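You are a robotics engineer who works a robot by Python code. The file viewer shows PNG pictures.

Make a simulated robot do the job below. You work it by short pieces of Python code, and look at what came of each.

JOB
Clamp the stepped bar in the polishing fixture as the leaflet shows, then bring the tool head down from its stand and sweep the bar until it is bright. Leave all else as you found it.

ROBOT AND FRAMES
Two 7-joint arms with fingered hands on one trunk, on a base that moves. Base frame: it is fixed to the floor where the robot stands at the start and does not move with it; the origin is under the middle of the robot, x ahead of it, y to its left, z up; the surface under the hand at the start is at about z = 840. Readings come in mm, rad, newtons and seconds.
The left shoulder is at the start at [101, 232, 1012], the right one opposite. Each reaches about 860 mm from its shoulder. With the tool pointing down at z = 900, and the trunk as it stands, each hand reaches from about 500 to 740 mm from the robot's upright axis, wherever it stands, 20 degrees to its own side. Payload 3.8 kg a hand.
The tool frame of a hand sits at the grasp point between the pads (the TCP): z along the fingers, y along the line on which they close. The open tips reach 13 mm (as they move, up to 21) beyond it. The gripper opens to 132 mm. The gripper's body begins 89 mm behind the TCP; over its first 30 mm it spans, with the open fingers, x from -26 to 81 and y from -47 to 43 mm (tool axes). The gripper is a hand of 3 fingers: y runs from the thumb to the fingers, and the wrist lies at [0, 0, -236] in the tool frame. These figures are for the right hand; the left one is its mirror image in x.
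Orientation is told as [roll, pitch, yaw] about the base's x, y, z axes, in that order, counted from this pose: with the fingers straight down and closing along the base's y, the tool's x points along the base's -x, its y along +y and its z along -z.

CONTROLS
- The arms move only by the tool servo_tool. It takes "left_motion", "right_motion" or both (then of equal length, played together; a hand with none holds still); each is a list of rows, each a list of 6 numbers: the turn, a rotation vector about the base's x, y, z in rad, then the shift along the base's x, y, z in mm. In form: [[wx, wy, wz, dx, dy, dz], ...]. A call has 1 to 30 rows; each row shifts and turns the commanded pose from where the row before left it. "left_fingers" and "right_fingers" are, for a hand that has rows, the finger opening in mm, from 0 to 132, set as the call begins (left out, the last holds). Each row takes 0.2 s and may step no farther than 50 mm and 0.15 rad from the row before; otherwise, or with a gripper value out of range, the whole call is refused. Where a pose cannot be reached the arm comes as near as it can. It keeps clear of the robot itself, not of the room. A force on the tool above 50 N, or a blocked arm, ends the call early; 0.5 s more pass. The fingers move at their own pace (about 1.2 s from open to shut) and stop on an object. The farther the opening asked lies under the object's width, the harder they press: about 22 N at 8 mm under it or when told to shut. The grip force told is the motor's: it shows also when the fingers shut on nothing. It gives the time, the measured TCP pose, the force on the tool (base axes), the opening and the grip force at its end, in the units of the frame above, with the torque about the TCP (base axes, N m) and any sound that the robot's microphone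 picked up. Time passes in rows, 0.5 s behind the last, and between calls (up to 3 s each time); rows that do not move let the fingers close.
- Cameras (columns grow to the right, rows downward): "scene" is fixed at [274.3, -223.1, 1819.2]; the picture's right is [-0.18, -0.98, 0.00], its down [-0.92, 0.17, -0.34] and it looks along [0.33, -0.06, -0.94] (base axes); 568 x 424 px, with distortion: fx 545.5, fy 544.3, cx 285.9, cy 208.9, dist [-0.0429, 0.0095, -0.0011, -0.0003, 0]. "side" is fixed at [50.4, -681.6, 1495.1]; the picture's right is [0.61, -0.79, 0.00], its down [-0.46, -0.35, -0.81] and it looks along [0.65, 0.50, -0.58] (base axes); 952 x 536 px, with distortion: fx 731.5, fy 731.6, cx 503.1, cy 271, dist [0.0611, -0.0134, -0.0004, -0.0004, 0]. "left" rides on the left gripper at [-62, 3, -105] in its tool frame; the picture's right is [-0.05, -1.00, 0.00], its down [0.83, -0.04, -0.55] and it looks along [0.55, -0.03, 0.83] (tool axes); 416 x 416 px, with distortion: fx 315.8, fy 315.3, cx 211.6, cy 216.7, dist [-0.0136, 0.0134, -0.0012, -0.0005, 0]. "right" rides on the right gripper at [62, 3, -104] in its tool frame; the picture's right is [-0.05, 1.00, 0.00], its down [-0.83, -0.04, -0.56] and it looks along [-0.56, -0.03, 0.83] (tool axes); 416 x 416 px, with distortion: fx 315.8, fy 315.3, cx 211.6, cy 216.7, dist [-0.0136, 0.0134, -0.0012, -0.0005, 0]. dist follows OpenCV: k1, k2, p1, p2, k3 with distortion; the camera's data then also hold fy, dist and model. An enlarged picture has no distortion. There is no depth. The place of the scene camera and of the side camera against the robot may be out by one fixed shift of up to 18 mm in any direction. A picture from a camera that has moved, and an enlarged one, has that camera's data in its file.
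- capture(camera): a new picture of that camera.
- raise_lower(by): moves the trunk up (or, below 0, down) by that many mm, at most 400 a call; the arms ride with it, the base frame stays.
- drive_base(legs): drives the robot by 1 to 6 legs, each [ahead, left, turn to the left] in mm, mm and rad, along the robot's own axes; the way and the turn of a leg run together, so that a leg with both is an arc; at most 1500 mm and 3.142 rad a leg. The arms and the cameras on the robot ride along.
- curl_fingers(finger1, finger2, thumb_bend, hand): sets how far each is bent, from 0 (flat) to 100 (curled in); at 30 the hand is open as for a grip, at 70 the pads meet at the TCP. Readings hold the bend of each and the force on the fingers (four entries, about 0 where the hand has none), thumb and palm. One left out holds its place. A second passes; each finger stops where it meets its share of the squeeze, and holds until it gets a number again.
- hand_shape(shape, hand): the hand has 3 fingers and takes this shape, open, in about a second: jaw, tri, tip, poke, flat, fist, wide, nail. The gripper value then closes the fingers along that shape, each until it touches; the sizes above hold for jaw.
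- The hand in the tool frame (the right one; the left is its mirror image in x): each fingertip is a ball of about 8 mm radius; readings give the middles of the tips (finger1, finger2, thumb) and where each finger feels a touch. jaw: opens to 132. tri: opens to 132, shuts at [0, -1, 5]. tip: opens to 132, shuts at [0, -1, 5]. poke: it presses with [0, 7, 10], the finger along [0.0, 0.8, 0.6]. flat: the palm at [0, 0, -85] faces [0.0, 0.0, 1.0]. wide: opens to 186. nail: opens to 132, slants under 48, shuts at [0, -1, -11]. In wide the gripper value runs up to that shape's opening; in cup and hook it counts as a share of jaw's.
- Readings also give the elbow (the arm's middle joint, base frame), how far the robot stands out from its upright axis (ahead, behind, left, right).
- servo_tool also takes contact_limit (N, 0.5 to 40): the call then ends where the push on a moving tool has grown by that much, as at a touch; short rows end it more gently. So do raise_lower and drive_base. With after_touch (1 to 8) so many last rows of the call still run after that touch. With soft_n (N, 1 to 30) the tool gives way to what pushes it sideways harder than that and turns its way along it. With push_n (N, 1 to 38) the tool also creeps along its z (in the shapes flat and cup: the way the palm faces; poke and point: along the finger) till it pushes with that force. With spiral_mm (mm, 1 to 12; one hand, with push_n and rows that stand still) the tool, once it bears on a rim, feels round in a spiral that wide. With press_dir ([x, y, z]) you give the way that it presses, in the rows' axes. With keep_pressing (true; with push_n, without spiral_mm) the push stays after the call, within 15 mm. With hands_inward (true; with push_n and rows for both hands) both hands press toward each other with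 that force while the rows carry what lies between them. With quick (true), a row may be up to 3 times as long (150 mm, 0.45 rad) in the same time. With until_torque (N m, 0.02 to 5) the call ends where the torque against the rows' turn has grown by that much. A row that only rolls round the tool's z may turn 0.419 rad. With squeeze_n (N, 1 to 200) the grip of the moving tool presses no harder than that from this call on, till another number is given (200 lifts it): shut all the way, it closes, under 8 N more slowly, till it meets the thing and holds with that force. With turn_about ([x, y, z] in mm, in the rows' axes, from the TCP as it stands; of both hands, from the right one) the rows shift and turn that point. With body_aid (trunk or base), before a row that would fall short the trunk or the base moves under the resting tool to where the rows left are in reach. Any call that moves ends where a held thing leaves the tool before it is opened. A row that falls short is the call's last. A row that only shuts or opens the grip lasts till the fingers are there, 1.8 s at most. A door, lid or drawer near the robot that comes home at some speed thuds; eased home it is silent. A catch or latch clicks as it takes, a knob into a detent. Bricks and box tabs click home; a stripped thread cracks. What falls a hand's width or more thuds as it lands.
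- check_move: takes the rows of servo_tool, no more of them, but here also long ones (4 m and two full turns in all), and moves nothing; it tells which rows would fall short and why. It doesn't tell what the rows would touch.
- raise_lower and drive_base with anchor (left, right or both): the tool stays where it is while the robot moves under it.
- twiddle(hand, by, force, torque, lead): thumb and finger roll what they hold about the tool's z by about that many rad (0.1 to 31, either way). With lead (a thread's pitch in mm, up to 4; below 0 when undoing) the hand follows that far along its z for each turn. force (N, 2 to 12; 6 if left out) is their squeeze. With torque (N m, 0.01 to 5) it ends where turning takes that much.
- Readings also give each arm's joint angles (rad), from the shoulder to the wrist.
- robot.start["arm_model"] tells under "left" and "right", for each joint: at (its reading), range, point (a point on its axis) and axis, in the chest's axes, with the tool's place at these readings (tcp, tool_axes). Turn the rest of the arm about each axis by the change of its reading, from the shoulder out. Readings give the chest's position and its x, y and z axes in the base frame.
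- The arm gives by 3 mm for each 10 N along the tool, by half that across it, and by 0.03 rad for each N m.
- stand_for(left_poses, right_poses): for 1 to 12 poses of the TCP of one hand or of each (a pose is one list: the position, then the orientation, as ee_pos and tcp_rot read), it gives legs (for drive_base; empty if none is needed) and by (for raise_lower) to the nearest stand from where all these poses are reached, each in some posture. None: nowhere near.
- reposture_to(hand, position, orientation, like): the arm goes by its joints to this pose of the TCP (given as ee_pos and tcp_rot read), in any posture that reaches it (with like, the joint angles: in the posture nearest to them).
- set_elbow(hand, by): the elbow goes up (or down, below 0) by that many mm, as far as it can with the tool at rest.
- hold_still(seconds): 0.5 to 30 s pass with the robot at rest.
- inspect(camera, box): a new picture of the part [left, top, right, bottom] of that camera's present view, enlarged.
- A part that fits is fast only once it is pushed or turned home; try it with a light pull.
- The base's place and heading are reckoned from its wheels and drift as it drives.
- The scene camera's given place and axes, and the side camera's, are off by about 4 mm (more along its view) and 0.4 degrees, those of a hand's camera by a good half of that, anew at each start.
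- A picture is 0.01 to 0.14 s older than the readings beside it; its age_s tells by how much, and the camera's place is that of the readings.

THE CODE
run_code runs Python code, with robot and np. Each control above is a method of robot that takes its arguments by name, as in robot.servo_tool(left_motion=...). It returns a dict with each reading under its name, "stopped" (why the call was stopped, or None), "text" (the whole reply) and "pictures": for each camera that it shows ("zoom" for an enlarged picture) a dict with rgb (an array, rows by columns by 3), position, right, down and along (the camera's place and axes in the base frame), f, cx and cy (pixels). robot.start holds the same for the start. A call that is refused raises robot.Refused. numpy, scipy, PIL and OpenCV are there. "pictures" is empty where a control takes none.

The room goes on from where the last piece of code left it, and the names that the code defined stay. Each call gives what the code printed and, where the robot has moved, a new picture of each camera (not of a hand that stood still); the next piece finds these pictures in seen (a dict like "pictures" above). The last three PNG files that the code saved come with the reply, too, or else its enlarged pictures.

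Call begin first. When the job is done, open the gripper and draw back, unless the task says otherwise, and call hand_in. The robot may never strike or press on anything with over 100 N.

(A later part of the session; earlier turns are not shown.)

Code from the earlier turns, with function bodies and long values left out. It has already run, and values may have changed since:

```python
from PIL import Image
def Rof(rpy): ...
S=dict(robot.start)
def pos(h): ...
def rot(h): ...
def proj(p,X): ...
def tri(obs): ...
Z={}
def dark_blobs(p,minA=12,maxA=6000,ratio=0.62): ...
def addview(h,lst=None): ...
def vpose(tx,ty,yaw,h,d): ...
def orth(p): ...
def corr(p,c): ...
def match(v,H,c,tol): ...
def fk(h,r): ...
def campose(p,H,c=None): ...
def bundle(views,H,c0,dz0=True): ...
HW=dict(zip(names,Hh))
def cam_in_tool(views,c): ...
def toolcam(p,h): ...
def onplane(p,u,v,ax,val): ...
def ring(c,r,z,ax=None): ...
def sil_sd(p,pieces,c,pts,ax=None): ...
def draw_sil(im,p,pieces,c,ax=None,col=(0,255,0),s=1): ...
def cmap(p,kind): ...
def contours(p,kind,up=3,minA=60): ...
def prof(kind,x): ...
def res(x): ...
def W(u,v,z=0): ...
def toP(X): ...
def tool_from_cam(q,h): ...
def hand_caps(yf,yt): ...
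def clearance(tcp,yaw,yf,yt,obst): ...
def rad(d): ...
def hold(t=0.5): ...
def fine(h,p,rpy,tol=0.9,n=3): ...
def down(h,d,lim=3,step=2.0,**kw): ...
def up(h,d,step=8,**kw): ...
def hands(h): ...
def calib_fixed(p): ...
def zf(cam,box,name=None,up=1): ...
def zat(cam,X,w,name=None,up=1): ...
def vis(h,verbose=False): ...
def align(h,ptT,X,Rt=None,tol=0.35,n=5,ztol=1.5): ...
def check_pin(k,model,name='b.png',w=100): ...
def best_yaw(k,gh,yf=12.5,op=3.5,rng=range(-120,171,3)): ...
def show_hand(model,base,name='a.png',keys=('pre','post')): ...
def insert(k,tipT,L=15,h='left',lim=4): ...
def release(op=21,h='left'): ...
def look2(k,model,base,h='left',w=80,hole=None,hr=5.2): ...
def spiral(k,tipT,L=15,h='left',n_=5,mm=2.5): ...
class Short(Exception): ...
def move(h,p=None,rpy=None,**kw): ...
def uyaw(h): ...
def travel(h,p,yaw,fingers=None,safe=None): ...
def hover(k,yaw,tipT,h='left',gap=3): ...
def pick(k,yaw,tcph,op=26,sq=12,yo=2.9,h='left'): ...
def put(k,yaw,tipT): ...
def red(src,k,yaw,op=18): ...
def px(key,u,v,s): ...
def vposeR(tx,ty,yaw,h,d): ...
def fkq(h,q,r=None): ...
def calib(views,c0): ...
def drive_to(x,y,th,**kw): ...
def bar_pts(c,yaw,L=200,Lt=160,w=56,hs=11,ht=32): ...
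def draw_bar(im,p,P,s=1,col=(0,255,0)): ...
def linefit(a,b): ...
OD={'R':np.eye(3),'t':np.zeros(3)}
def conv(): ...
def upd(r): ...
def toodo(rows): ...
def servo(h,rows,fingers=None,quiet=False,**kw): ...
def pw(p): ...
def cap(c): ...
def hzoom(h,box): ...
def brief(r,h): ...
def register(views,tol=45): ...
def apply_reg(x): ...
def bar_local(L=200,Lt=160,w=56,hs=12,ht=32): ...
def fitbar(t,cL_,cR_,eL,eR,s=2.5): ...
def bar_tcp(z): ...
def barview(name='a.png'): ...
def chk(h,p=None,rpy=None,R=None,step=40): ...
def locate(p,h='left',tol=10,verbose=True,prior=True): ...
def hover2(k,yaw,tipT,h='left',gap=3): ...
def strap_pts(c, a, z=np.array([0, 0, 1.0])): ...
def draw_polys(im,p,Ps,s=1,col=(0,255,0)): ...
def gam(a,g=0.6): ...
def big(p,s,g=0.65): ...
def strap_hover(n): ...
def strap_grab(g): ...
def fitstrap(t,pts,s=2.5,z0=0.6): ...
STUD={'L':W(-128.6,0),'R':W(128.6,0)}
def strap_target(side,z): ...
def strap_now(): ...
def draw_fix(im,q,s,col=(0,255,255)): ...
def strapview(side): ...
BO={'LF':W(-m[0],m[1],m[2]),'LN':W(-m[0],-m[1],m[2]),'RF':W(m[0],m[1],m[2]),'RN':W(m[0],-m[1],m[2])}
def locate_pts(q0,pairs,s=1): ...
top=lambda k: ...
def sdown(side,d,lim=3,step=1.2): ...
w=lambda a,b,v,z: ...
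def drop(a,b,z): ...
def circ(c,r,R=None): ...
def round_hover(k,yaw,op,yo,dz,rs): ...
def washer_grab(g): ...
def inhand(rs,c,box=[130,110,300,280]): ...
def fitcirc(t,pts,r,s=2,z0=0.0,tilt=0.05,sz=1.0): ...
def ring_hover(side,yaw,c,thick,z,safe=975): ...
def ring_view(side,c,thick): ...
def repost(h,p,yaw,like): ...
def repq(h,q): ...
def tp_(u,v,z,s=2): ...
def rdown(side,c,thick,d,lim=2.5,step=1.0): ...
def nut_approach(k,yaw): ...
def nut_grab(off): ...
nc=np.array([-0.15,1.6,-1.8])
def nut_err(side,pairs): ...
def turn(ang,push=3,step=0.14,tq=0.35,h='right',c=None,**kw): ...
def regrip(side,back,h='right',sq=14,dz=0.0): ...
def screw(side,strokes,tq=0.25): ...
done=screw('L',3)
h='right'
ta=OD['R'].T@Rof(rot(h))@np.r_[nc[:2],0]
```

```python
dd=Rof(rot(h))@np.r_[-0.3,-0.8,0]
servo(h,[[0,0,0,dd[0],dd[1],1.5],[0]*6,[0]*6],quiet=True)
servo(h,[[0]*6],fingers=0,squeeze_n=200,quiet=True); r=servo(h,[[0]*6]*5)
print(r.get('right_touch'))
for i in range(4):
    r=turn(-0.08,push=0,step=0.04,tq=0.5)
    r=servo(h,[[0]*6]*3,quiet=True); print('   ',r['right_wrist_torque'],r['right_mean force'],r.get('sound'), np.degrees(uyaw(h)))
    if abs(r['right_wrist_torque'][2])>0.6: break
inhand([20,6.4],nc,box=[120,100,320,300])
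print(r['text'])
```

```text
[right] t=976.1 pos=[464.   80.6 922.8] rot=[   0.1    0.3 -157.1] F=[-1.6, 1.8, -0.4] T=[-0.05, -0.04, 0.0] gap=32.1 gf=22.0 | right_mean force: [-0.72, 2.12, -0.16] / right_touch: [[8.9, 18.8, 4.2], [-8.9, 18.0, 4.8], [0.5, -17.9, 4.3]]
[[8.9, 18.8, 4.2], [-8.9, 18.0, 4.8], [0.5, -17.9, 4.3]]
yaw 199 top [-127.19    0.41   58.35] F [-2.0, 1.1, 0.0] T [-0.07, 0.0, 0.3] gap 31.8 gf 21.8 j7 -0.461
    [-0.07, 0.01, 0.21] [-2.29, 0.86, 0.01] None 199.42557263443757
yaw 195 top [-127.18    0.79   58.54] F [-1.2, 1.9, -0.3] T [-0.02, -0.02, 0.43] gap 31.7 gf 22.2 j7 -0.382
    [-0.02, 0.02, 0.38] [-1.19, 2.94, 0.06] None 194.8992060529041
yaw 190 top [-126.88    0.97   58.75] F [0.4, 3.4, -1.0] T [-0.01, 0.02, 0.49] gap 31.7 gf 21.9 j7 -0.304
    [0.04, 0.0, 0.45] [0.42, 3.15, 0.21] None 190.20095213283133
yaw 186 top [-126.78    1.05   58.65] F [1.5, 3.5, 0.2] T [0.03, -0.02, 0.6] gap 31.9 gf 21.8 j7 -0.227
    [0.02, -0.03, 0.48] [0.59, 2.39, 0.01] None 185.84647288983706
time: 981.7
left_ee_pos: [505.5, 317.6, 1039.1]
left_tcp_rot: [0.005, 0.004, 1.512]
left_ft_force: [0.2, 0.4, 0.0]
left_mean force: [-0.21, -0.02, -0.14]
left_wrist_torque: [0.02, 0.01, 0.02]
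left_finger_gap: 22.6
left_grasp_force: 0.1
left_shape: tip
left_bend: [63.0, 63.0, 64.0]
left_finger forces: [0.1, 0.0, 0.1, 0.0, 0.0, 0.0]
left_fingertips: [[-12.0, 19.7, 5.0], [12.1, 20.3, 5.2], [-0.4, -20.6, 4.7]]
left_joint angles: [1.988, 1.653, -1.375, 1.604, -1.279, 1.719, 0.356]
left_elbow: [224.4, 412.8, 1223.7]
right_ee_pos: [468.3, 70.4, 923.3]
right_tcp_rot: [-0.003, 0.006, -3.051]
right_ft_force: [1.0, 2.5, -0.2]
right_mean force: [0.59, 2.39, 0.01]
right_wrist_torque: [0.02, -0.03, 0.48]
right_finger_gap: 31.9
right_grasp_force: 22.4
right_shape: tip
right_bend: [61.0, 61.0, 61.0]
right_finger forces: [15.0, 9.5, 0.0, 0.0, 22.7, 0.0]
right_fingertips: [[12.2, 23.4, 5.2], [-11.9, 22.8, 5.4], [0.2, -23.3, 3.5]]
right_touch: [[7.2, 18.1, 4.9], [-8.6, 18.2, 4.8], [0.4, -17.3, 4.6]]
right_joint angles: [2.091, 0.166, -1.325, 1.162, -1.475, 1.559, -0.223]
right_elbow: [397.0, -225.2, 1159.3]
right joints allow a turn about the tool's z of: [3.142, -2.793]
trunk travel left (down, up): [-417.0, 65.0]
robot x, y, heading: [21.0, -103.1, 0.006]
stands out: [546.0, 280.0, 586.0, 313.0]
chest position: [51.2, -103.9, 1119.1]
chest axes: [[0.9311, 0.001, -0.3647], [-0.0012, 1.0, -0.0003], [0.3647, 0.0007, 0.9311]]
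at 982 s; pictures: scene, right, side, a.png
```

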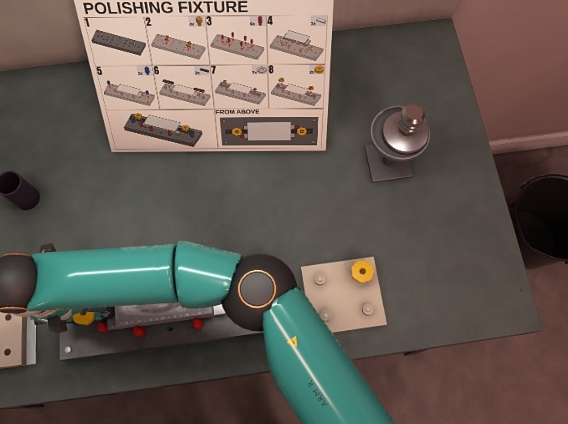

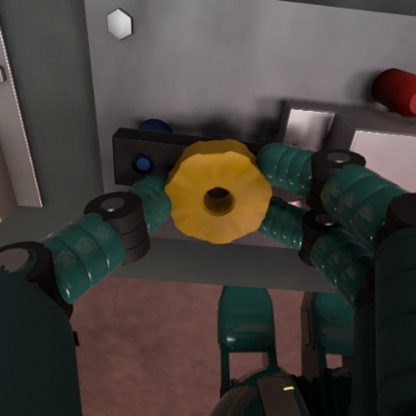

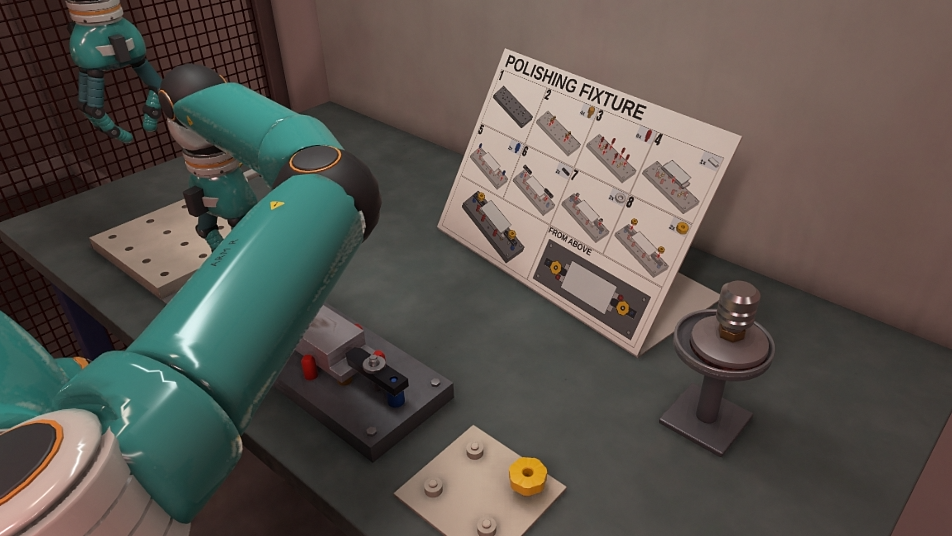

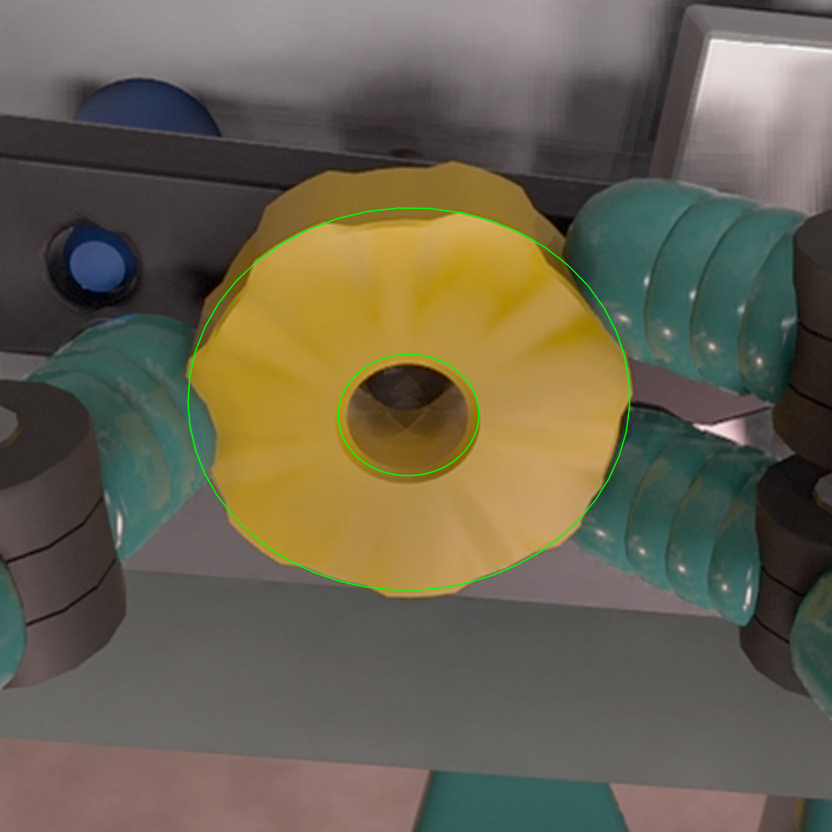

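```python
ims=[]
for i in range(4):
    r=turn(-0.08,push=0,step=0.04,tq=0.5)
    r=servo(h,[[0]*6]*3,quiet=True); print('   ',r['right_wrist_torque'],r['right_mean force'],r.get('sound'), np.degrees(uyaw(h)),r.get('right_touch'))
    full,z,t,_=hzoom('right',[120,100,320,300]); ims.append(z['rgb'] if isinstance(z,dict) else z)
    if abs(r['right_wrist_torque'][2])>0.8: break
Image.fromarray(np.hstack(ims)).save('a.png')
```

```text
yaw 181 top [-127.7     1.17   59.55] F [0.4, 2.0, 0.2] T [0.01, 0.0, 0.56] gap 32.0 gf 21.9 j7 -0.148
    [0.0, -0.01, 0.46] [1.81, 2.05, -0.28] None 181.37740208781668 [[7.9, 19.0, 5.1], [-8.7, 18.4, 5.3], [1.2, -18.6, 4.3]]
yaw 177 top [-127.49    0.97   59.54] F [2.2, 2.4, 1.2] T [0.0, -0.06, 0.56] gap 32.1 gf 22.0 j7 -0.072
    [0.01, -0.06, 0.5] [2.88, 2.55, -0.01] None 177.0123055255186 [[8.2, 19.3, 5.0], [-8.8, 17.2, 4.3], [-0.3, -18.0, 3.4]]
yaw 172 top [-127.61    0.92   59.54] F [2.3, 0.3, -0.4] T [-0.01, -0.02, 0.6] gap 32.2 gf 22.2 j7 0.01
    [0.0, -0.04, 0.56] [2.36, 1.08, 0.02] None 172.42864316447205 [[8.7, 19.4, 5.7], [-9.1, 17.9, 4.8], [1.7, -17.8, 4.1]]
yaw 168 top [-127.67    1.2    59.45] F [1.6, 0.3, 0.3] T [0.0, -0.02, 0.64] gap 32.1 gf 21.9 j7 0.089
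    [0.02, -0.03, 0.58] [1.87, 0.74, -0.1] None 167.84498080342544 [[8.9, 18.6, 5.4], [-9.2, 17.1, 4.5], [1.3, -18.2, 4.0]]
at 987 s; pictures: scene, right, side, a.png
```

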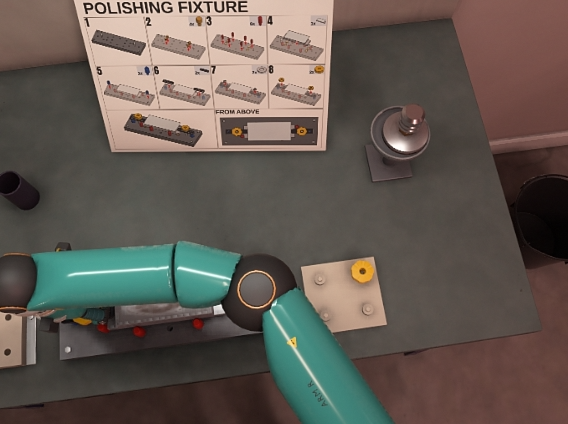

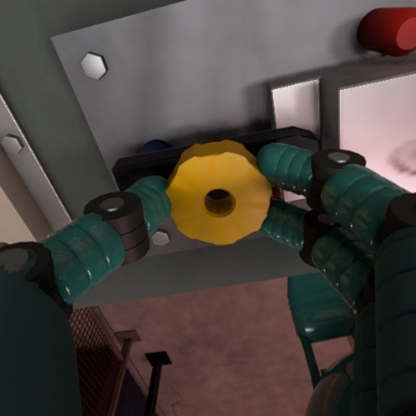

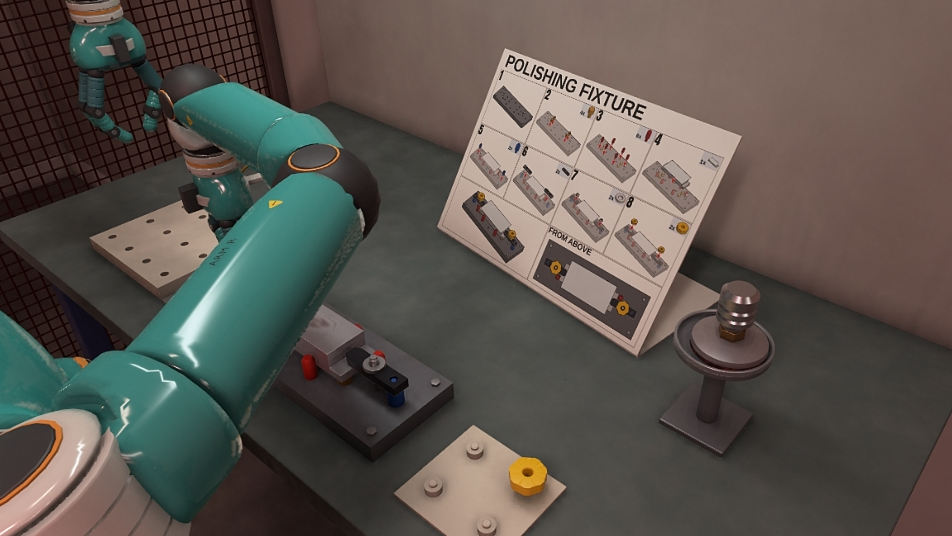

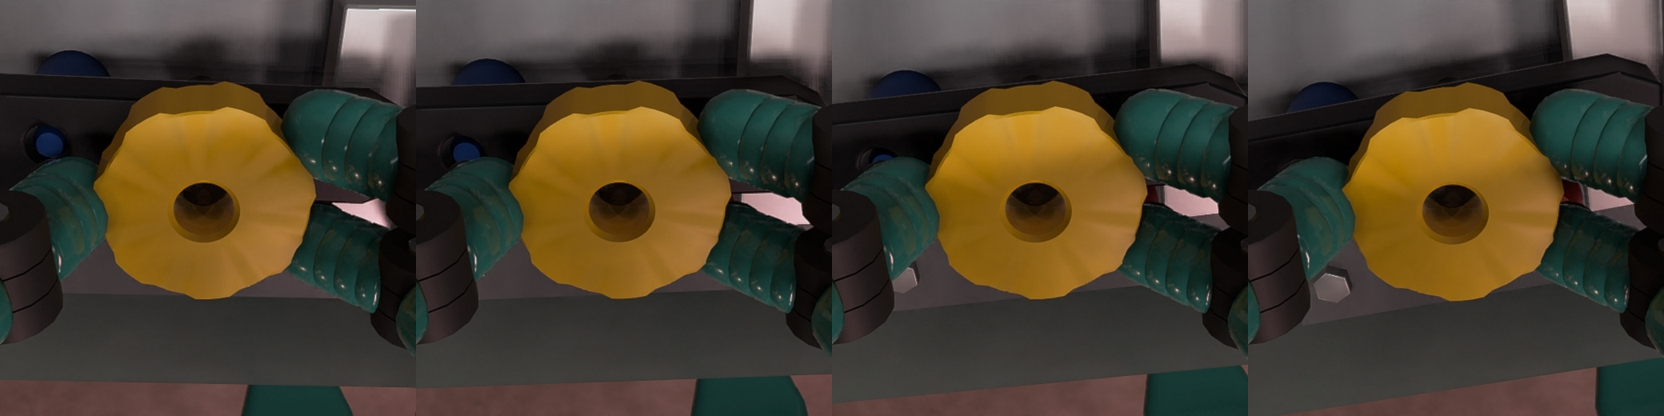

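```python
ims=[]
for i in range(4):
    r=turn(-0.08,push=0,step=0.04,tq=0.4)
    r=servo(h,[[0]*6]*3,quiet=True); print('   ',r['right_wrist_torque'],r['right_mean force'],r.get('sound'), np.degrees(uyaw(h)),r.get('right_touch'))
    full,z,t,_=hzoom('right',[120,100,320,300]); ims.append(z['rgb'] if isinstance(z,dict) else z)
    if abs(r['right_wrist_torque'][2])>0.78: break
Image.fromarray(np.hstack(ims)).save('a.png')
```

```text
yaw 163 top [-126.96    1.92   58.85] F [3.2, -0.6, 0.3] T [0.01, -0.02, 0.62] gap 32.1 gf 21.9 j7 0.169
    [-0.04, -0.02, 0.5] [2.01, 0.03, 0.56] None 163.0321353243265 [[9.5, 19.4, 4.8], [-9.4, 18.0, 6.0], [0.9, -18.6, 4.1]]
yaw 159 top [-125.67   -0.32   58.44] F [-1.4, 3.0, 0.3] T [0.02, 0.0, 0.52] gap 31.8 gf 22.1 j7 0.25
    [0.04, 0.0, 0.48] [-0.65, 2.74, 0.33] None 158.505768742793 [[10.3, 17.6, 4.9], [-9.7, 17.1, 5.4], [1.0, -19.3, 3.6]]
yaw 154 top [-126.11   -0.95   58.55] F [-1.2, 3.0, 0.5] T [0.08, -0.01, 0.67] gap 31.7 gf 22.0 j7 0.325
    [0.04, -0.05, 0.55] [-1.97, 3.23, -0.07] None 154.09399372028568 [[10.3, 18.7, 5.9], [-10.5, 16.5, 5.2], [1.0, -19.5, 3.4]]
yaw 150 top [-126.73    0.12   58.05] F [-1.7, 2.6, -0.4] T [0.06, -0.01, 0.5] gap 31.7 gf 22.4 j7 0.401
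    [0.0, -0.01, 0.34] [-0.82, 2.7, 0.2] None 149.453035579726 [[9.3, 17.8, 5.3], [-10.2, 17.8, 4.9], [0.3, -17.9, 4.4]]
at 992 s; pictures: scene, right, side, a.png
```

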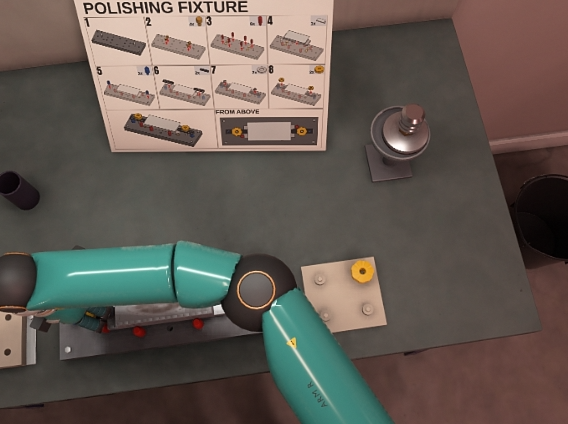

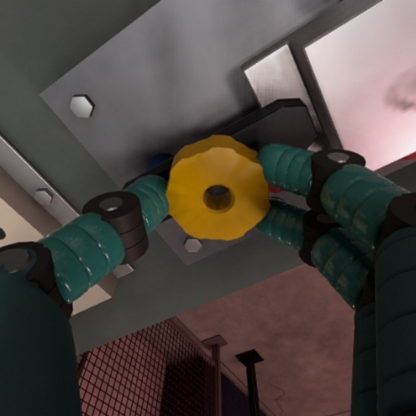

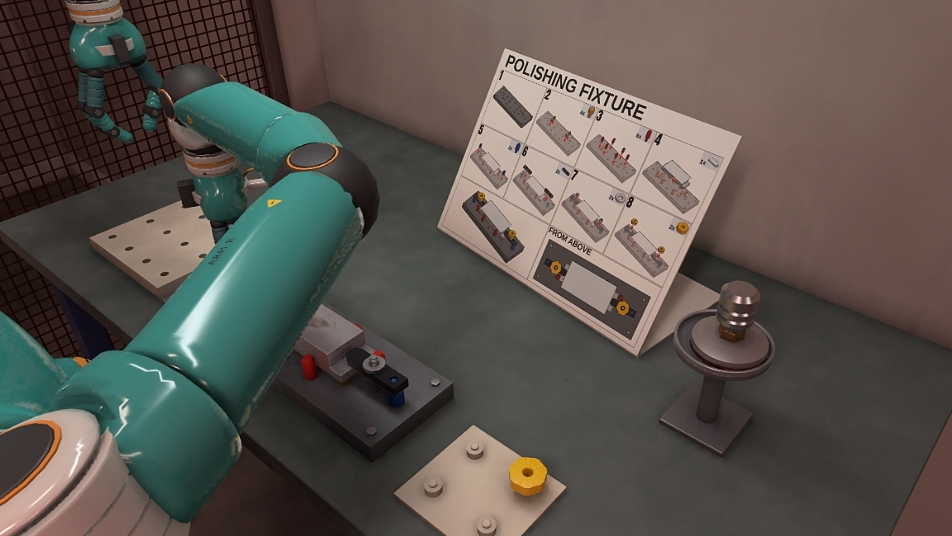

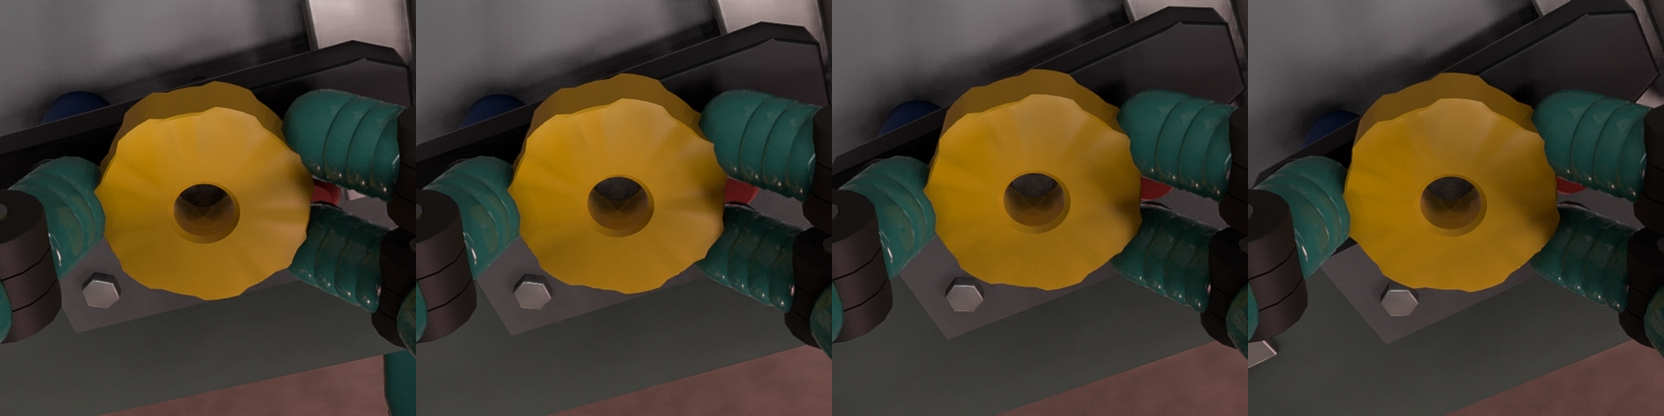

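```python
servo(h,[[0]*6]*3,fingers=50,quiet=True)
servo(h,[[0,0,0,0,0,4]]*4+[[0,0,0,0,0,12]]*4+[[0]*6]*2)
r=cap('right'); Image.fromarray(r['rgb']).resize((832,832)).save('b.png') if isinstance(r,dict) and 'rgb' in r else print(type(r))
nut_approach('N2',rad(267))
```

```text
[right] t=996.1 pos=[464.8  79.6 987.9] rot=[ -0.1   0.  148.6] F=[-0.2, 0.4, 1.1] T=[-0.02, 0.01, 0.01] gap=50.1 gf=0.1 | right_mean force: [0.03, -0.56, 0.15]
[-0.71  1.45 21.1 ]
[-0.6   0.45 -0.9 ] [1.44, 1.524, -1.089, 2.096, -1.538, 1.44, -2.142]
at 1007 s; pictures: scene, right, side, b.png, a.png
```

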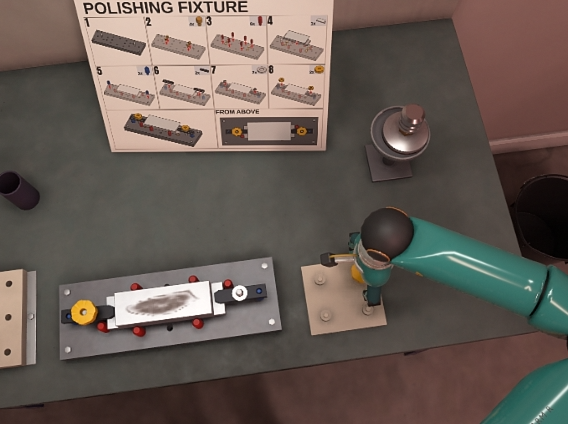

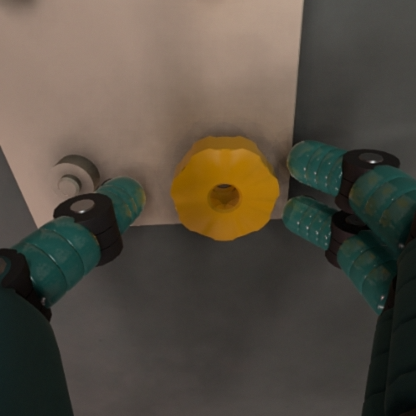

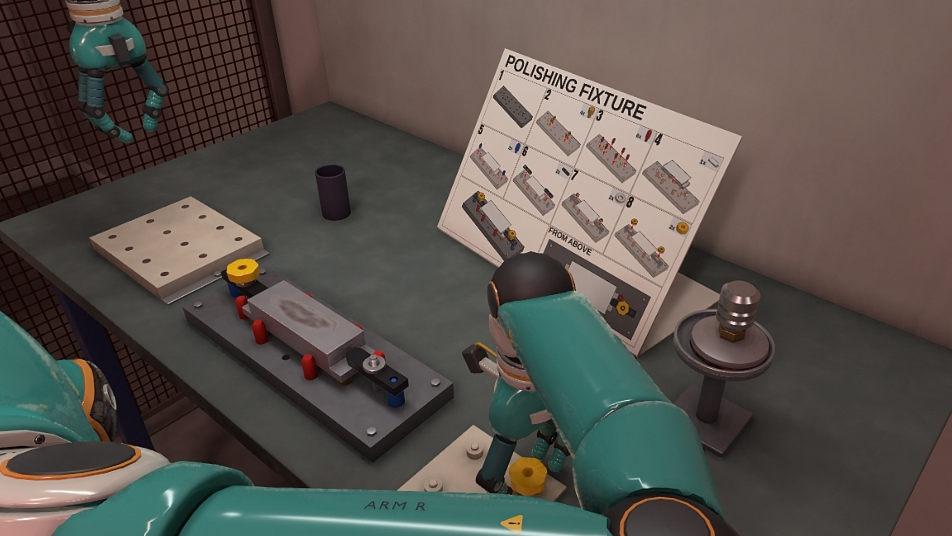

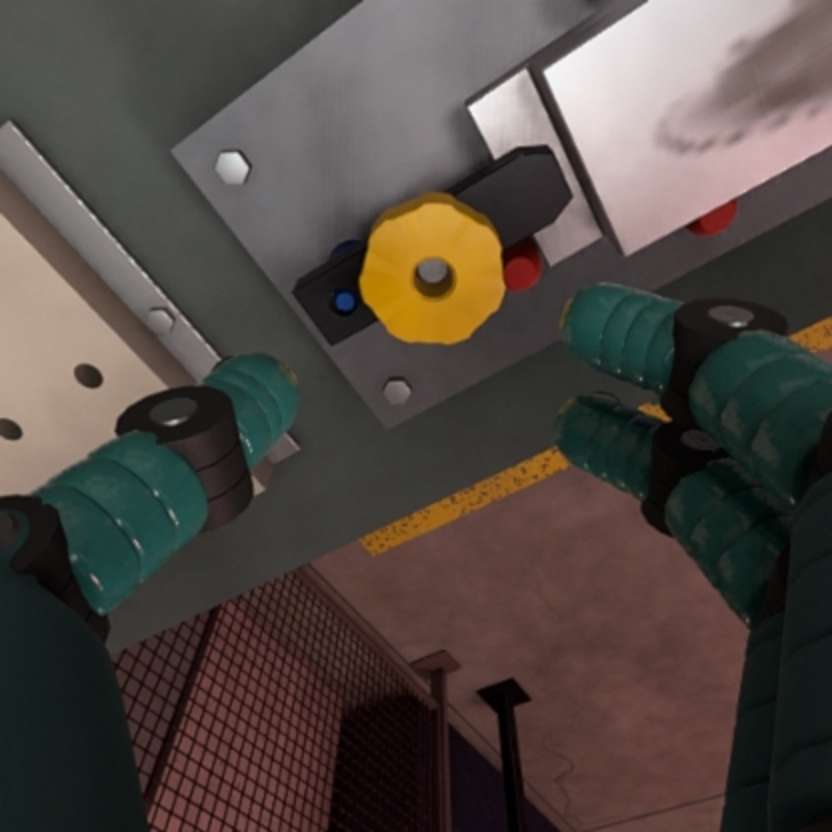

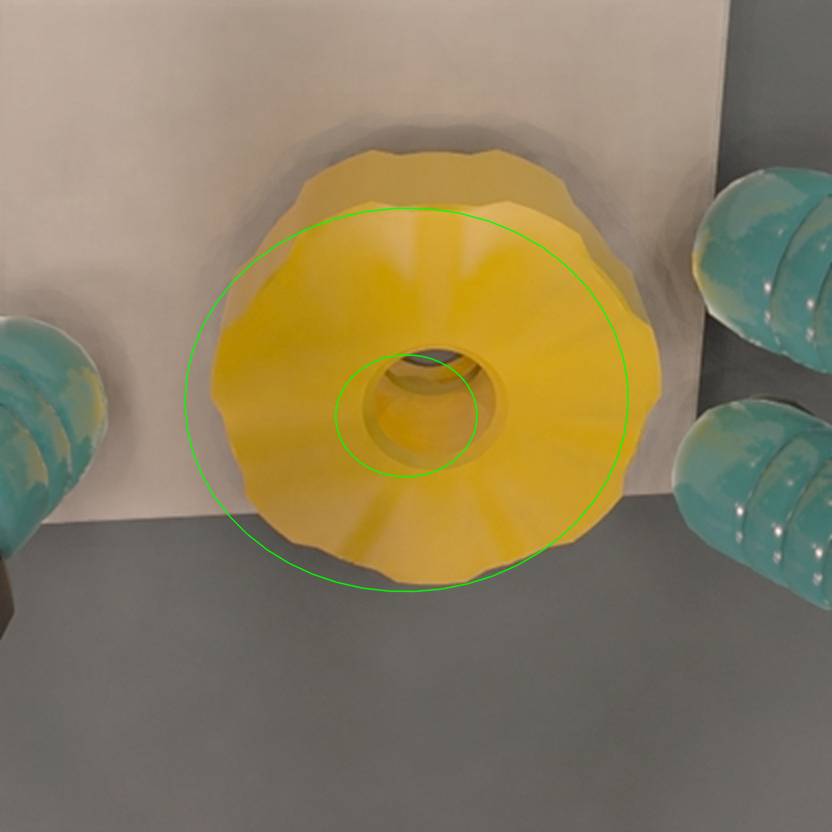

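```python
nut_grab([0.6,2.5])
```

```text
[right] t=1010.1 pos=[ 455.6 -393.   873. ] rot=[ -0.1  -0.1 -93.2] F=[-0.8, -0.8, -0.3] T=[-0.03, 0.01, -0.01] gap=31.4 gf=9.9 | right_mean force: [-0.16, 0.13, -0.12] / right_touch: [[8.2, 18.8, 5.1], [-8.3, 19.0, 4.9], [0.2, -17.7, 3.8]]
[right] t=1012.7 pos=[ 455.2 -394.8  916.8] rot=[ -0.1   0.  -93.2] F=[-0.3, -0.6, 0.5] T=[-0.03, -0.02, -0.02] gap=31.4 gf=10.1 | right_mean force: [-0.35, -0.14, -0.23] / right_touch: [[8.4, 19.4, 5.2], [-7.5, 18.9, 5.1], [0.2, -18.0, 3.5]]
at 1013 s; pictures: scene, right, side, a.png
```

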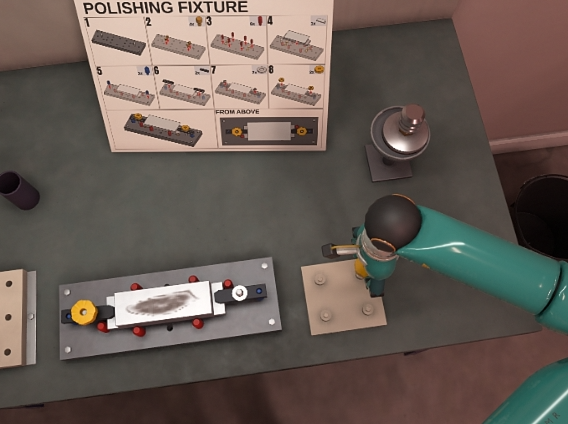

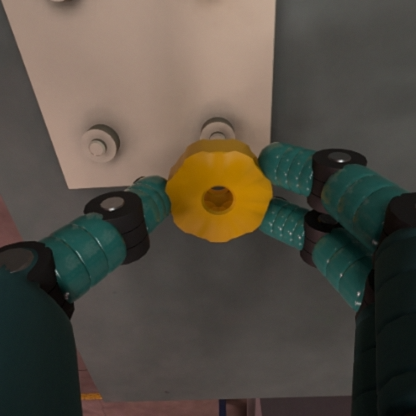

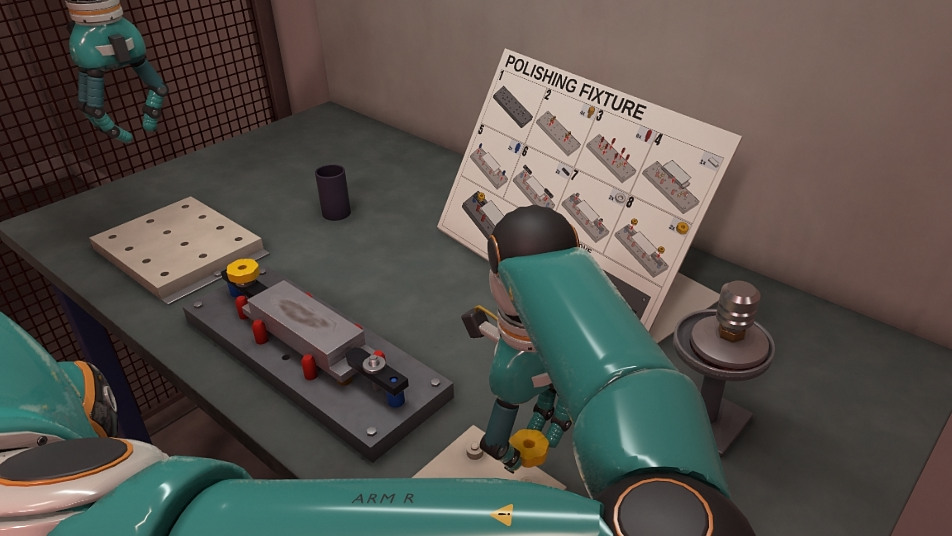

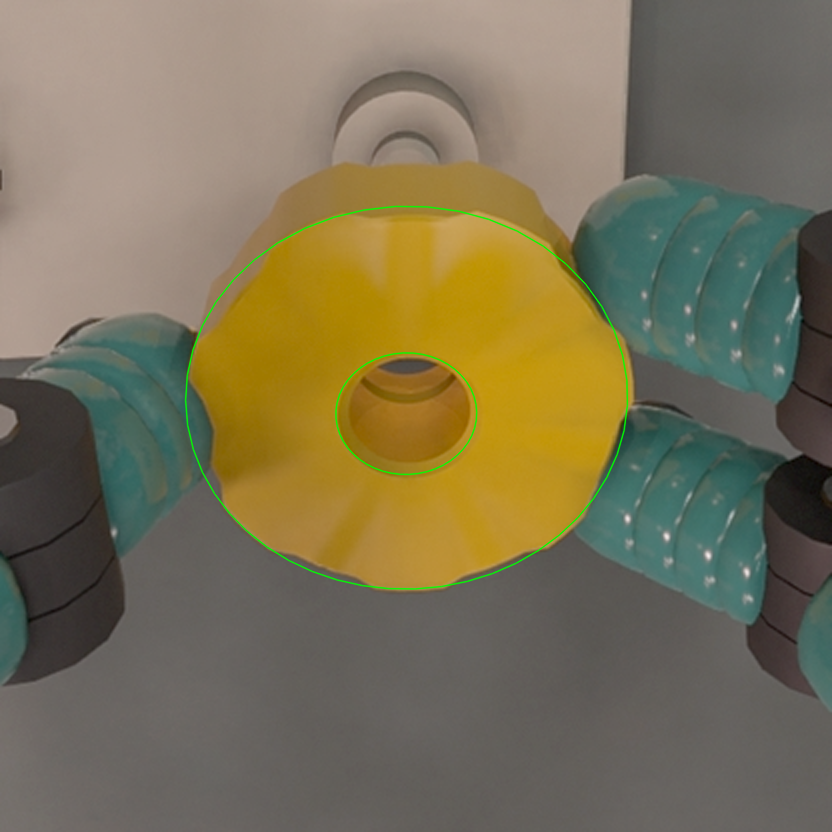

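```python
nc=np.array([-0.3,1.7,-1.8])
ring_hover('R',rad(300),nc,20,57,safe=985); print(S['right_joint angles'])
```

```text
bottom at [ 0.87 -0.31 57.15]
[1.78, 0.923, -1.1, 1.991, -1.492, 1.691, -2.192]
at 1019 s; pictures: scene, right, side, a.png
```

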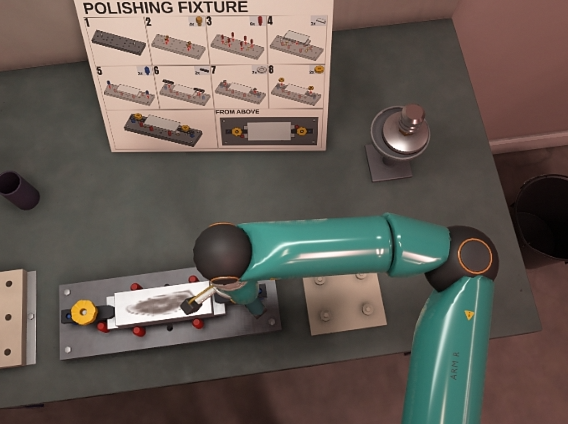

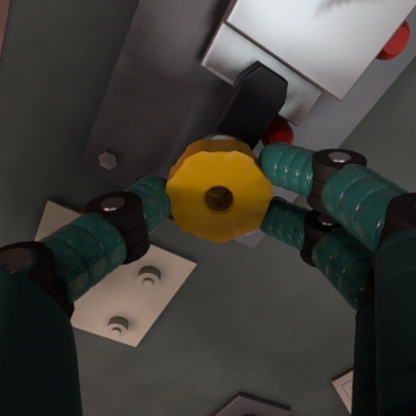

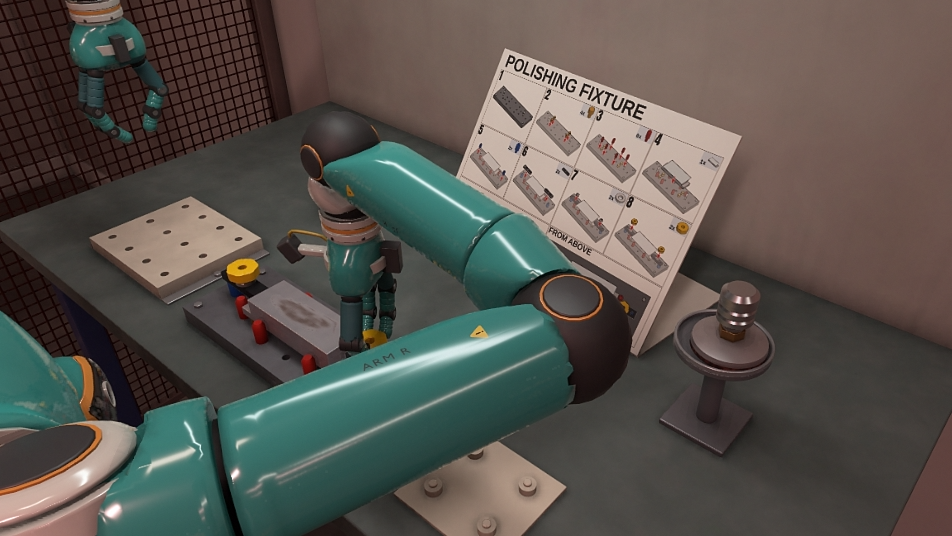

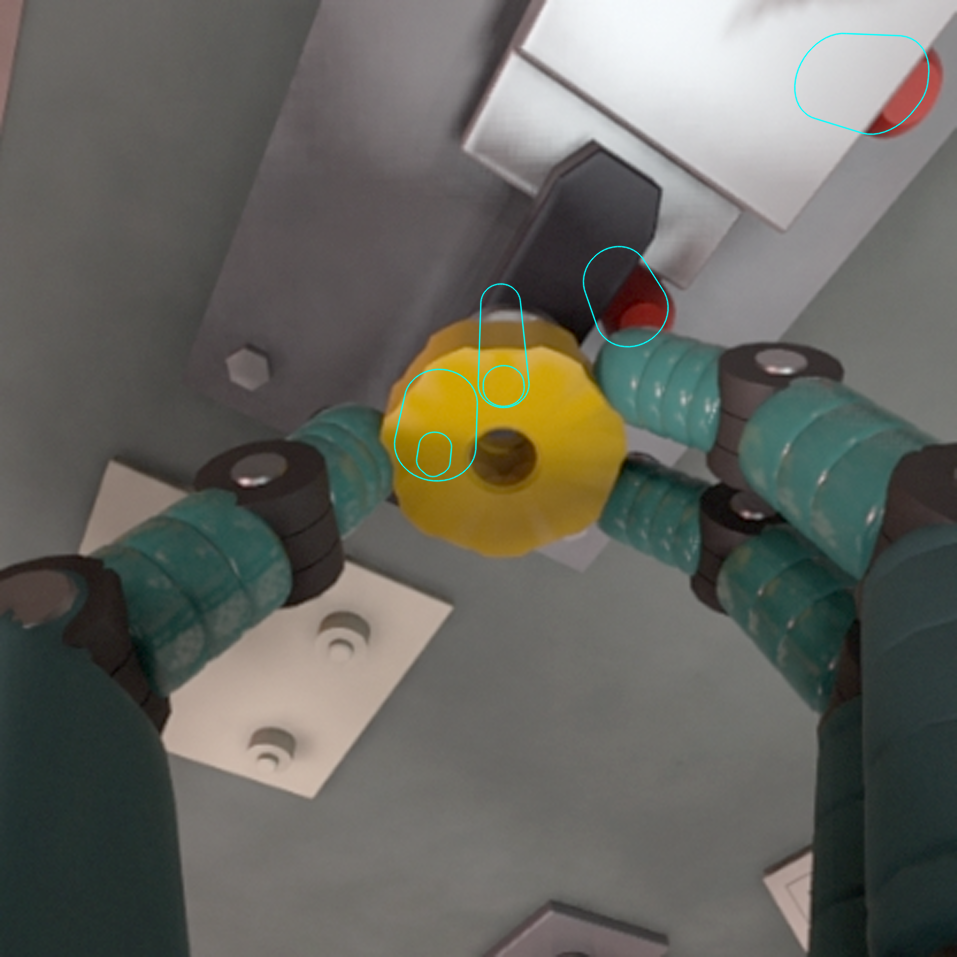

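```python
q=Z['q']
print(HW.keys())
for k in BO: print(k,(proj(q,BO[k])+.5)*2.3-.5)
for k in HW:
    try: print(k,(proj(q,top(k))+.5)*2.3-.5)
    except Exception as e: pass
im=big(q,2.3); draw_fix(im,q,2.3)
a=Image.fromarray(im)
crops=[a.crop(b).resize((600,600),Image.BICUBIC) for b in [(197,317,297,417),(575,250,695,370),(830,20,950,140)]]
Image.fromarray(np.hstack([np.array(c) for c in crops])).save('b.png')
```

```text
dict_keys(['BL', 'RL', 'GLN', 'GLF', 'RFL', 'RNL', 'S1', 'S2', 'S3', 'RFR', 'RNR', 'S4', 'GRF', 'GRN', 'RR', 'BR'])
LF [ 79315.63 -96666.23]
LN [ 2982439.73 -7653659.78]
RF [565.6  523.82]
RN [242.27 366.03]
BL [ 3472630.09 -5656767.16]
RL [ 40492.13 -81935.7 ]
GLN [  8851.02 -16253.11]
GLF [ 6083.17 -7638.17]
RFL [ 1936.8  -1210.97]
RNL [ 1890.59 -3590.93]
S1 [ 1884.   -1945.06]
S2 [1180.45 -271.76]
S3 [ 808.88 -771.37]
RFR [898.15  88.73]
RNR [ 557.27 -189.64]
S4 [742.12 -37.89]
GRF [675.36 220.23]
GRN [537.6  129.81]
RR [635.58 321.38]
BR [433.23 458.44]
at 1019 s; pictures: b.png
```

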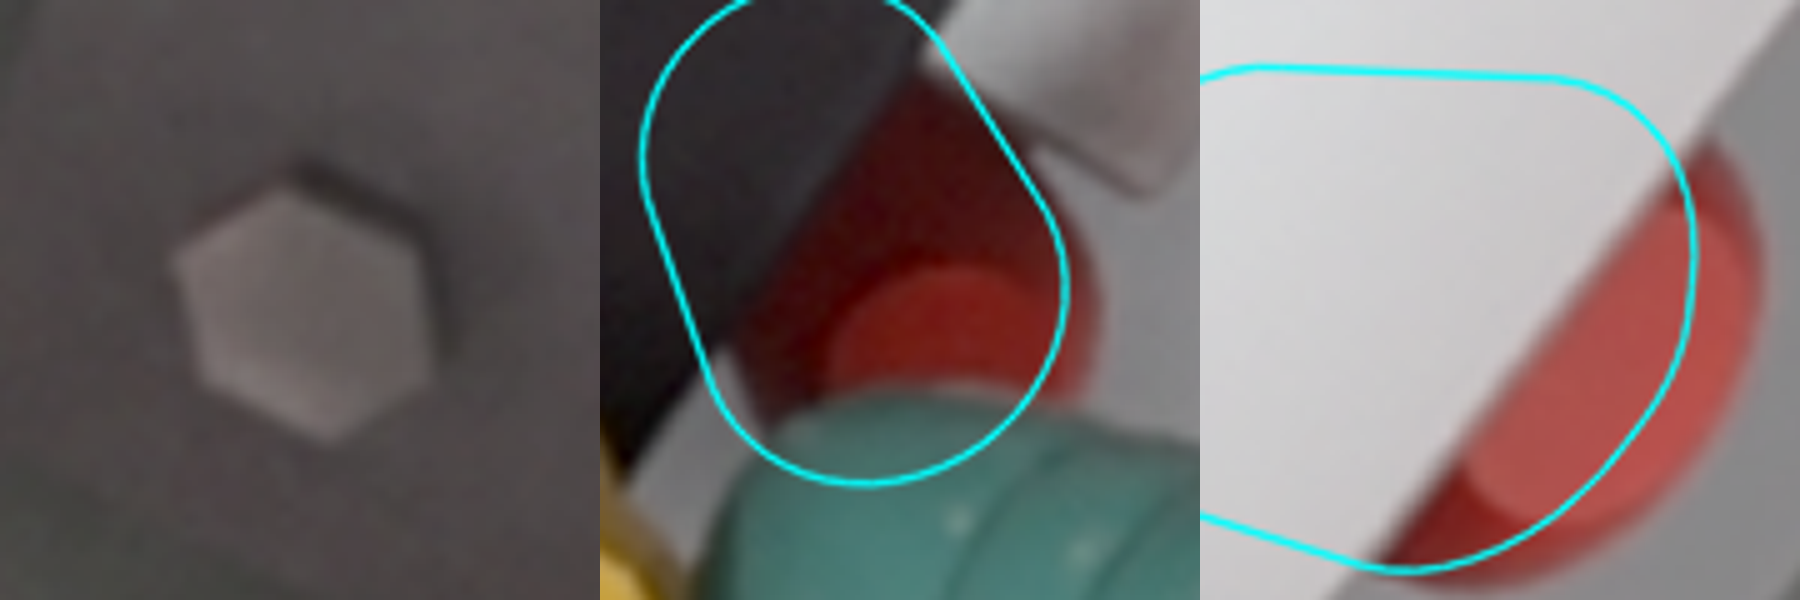

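```python
e=nut_err('R',[(BO['RN'],(247.4,368.7)),(top('RR'),(645.5,324.5)),(top('RFR'),(909.5,92.5))])
print(STUD['R']-(pos('right')+Rof(rot('right'))@nc))
```

```text
res [ 0.3  0.  -0.5  0.2  0.1 -0.2] shift [-1.85 -0.54 -0.93]
err [  1.94   1.17 -76.52] tilt [  0.14  -0.02 -59.63]
[  0.35   0.86 -77.15]
at 1019 s; pictures: none, as the robot has not moved
```

```python
h='right'
servo(h,[[0,0,0,e[0]/2,e[1]/2,0]]*2+[[0]*6]*2,quiet=True)
r,z=rdown('R',nc,20,14,lim=2.5,step=0.7); brief(r,h)
hold(); print(toP(pos(h)+Rof(rot(h))@nc),S['right_mean force'],S['right_wrist_torque'])
inhand([20,6.4],nc,box=[120,100,320,300])
```

```text
[right] t=1024.4 pos=[ 450.8 -177.   930. ] rot=[  0.1  -0.1 -59.7] F=[0.8, -1.3, 0.8] T=[0.0, 0.0, -0.03] gap=30.7 gf=9.7 | right_touch: [[7.4, 19.2, 4.9], [-8.1, 19.5, 3.6], [-0.1, -17.3, 4.0]] / stopped in row 18 (right hand): the force on the tool changed by as much as was asked; the commanded pose now lies on the row's line, as far along as the tool got
bottom at [ 0.21  0.85 45.15]
[right] t=1024.4 pos=[ 450.8 -177.   930. ] rot=[  0.1  -0.1 -59.7] F=[0.8, -1.3, 0.8] T=[0.0, 0.0, -0.03] gap=30.7 gf=9.7 | right_touch: [[7.4, 19.2, 4.9], [-8.1, 19.5, 3.6], [-0.1, -17.3, 4.0]] / stopped in row 18 (right hand): the force on the tool changed by as much as was asked; the commanded pose now lies on the row's line, as far along as the tool got
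[128.81   0.75  65.15] [1.52, -1.97, 0.44] [0.02, -0.02, 0.01]
at 1025 s; pictures: scene, right, side, a.png
```

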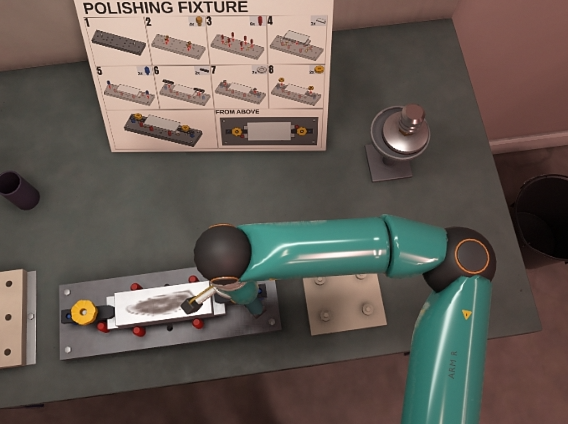

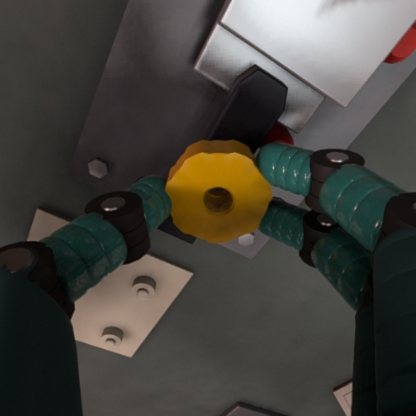

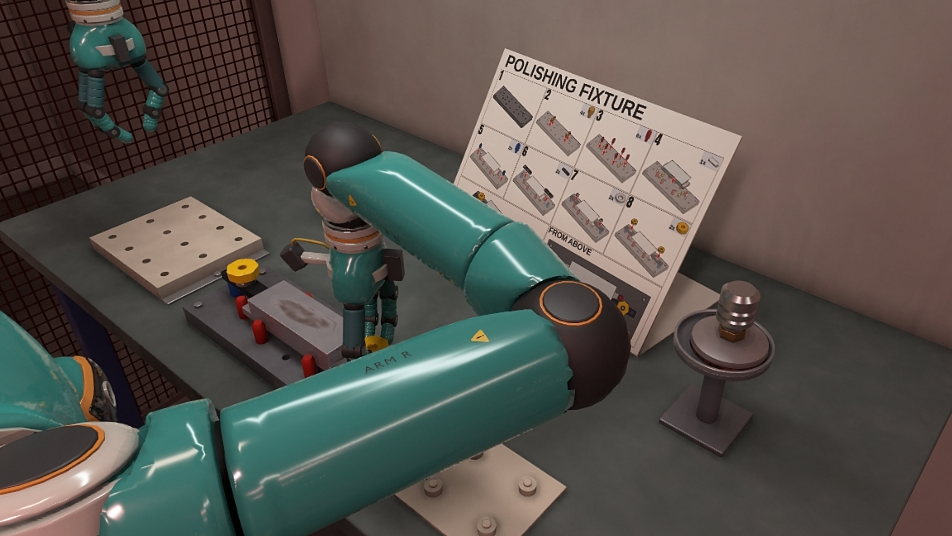

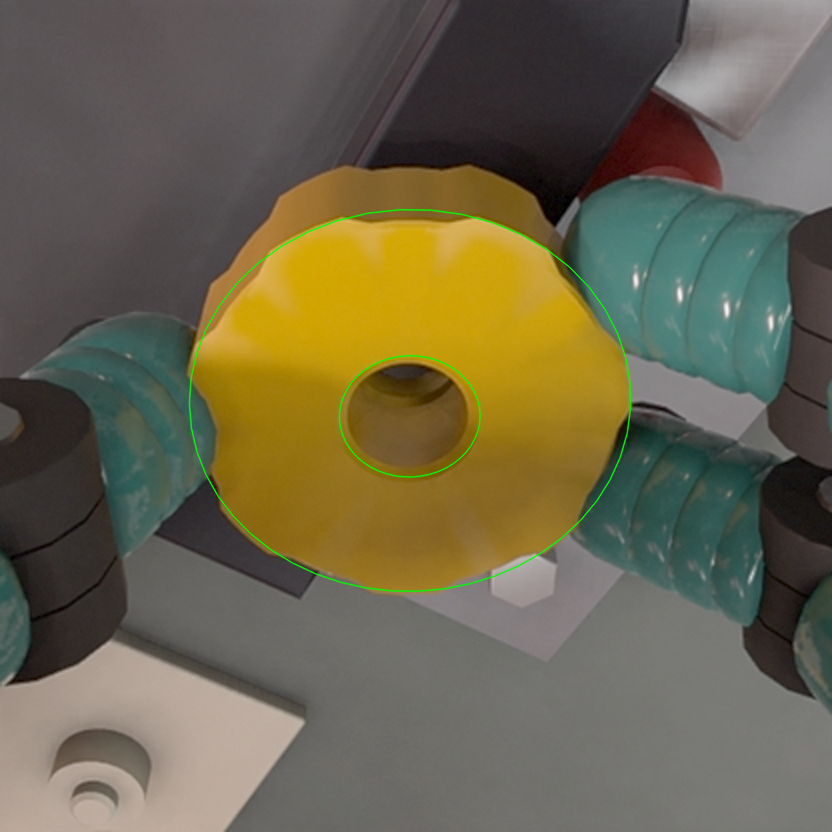

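```python
servo(h,[[0,0,0,0.3,-0.4,0]]+[[0]*6]*2)
for i in range(3):
    r=turn(-1.6)
    if r.get('stopped'): break
r=servo(h,[[0,0,0,0,0,0.6]]*4+[[0]*6]*3); print(toP(pos(h)+Rof(rot(h))@nc))
inhand([20,6.4],nc,box=[120,100,320,300])
```

```text
[right] t=1025.7 pos=[ 450.8 -177.   930.1] rot=[  0.1  -0.1 -59.6] F=[1.2, -0.9, -0.4] T=[0.0, 0.01, 0.0] gap=30.5 gf=10.3 | right_mean force: [0.86, -1.25, 0.37] / right_touch: [[7.9, 19.4, 5.5], [-7.6, 18.1, 4.9], [-0.6, -18.5, 4.5]]
yaw 208 top [129.17   0.17  66.06] F [0.8, 0.1, 2.3] T [0.0, -0.03, 0.06] gap 30.8 gf 13.9 j7 -0.588
yaw 117 top [128.92   1.69  64.05] F [-2.2, 0.2, 3.2] T [-0.05, 0.01, 0.01] gap 30.8 gf 14.0 j7 0.997
yaw 25 top [127.52   0.83  63.56] F [0.3, 2.4, 2.3] T [0.05, 0.04, 0.04] gap 30.8 gf 13.8 j7 2.597
[right] t=1035.8 pos=[ 453.  -176.6  928.8] rot=[ 0.2  0.  25.2] F=[0.5, 1.5, -2.3] T=[0.01, 0.05, 0.02] gap=30.8 gf=13.6 | right_mean force: [-0.13, 1.45, -1.7] / right_touch: [[7.7, 19.0, 5.3], [-7.8, 20.1, 4.4], [0.0, -18.3, 3.7]]
[127.42   0.92  63.95]
at 1036 s; pictures: scene, right, side, a.png
```

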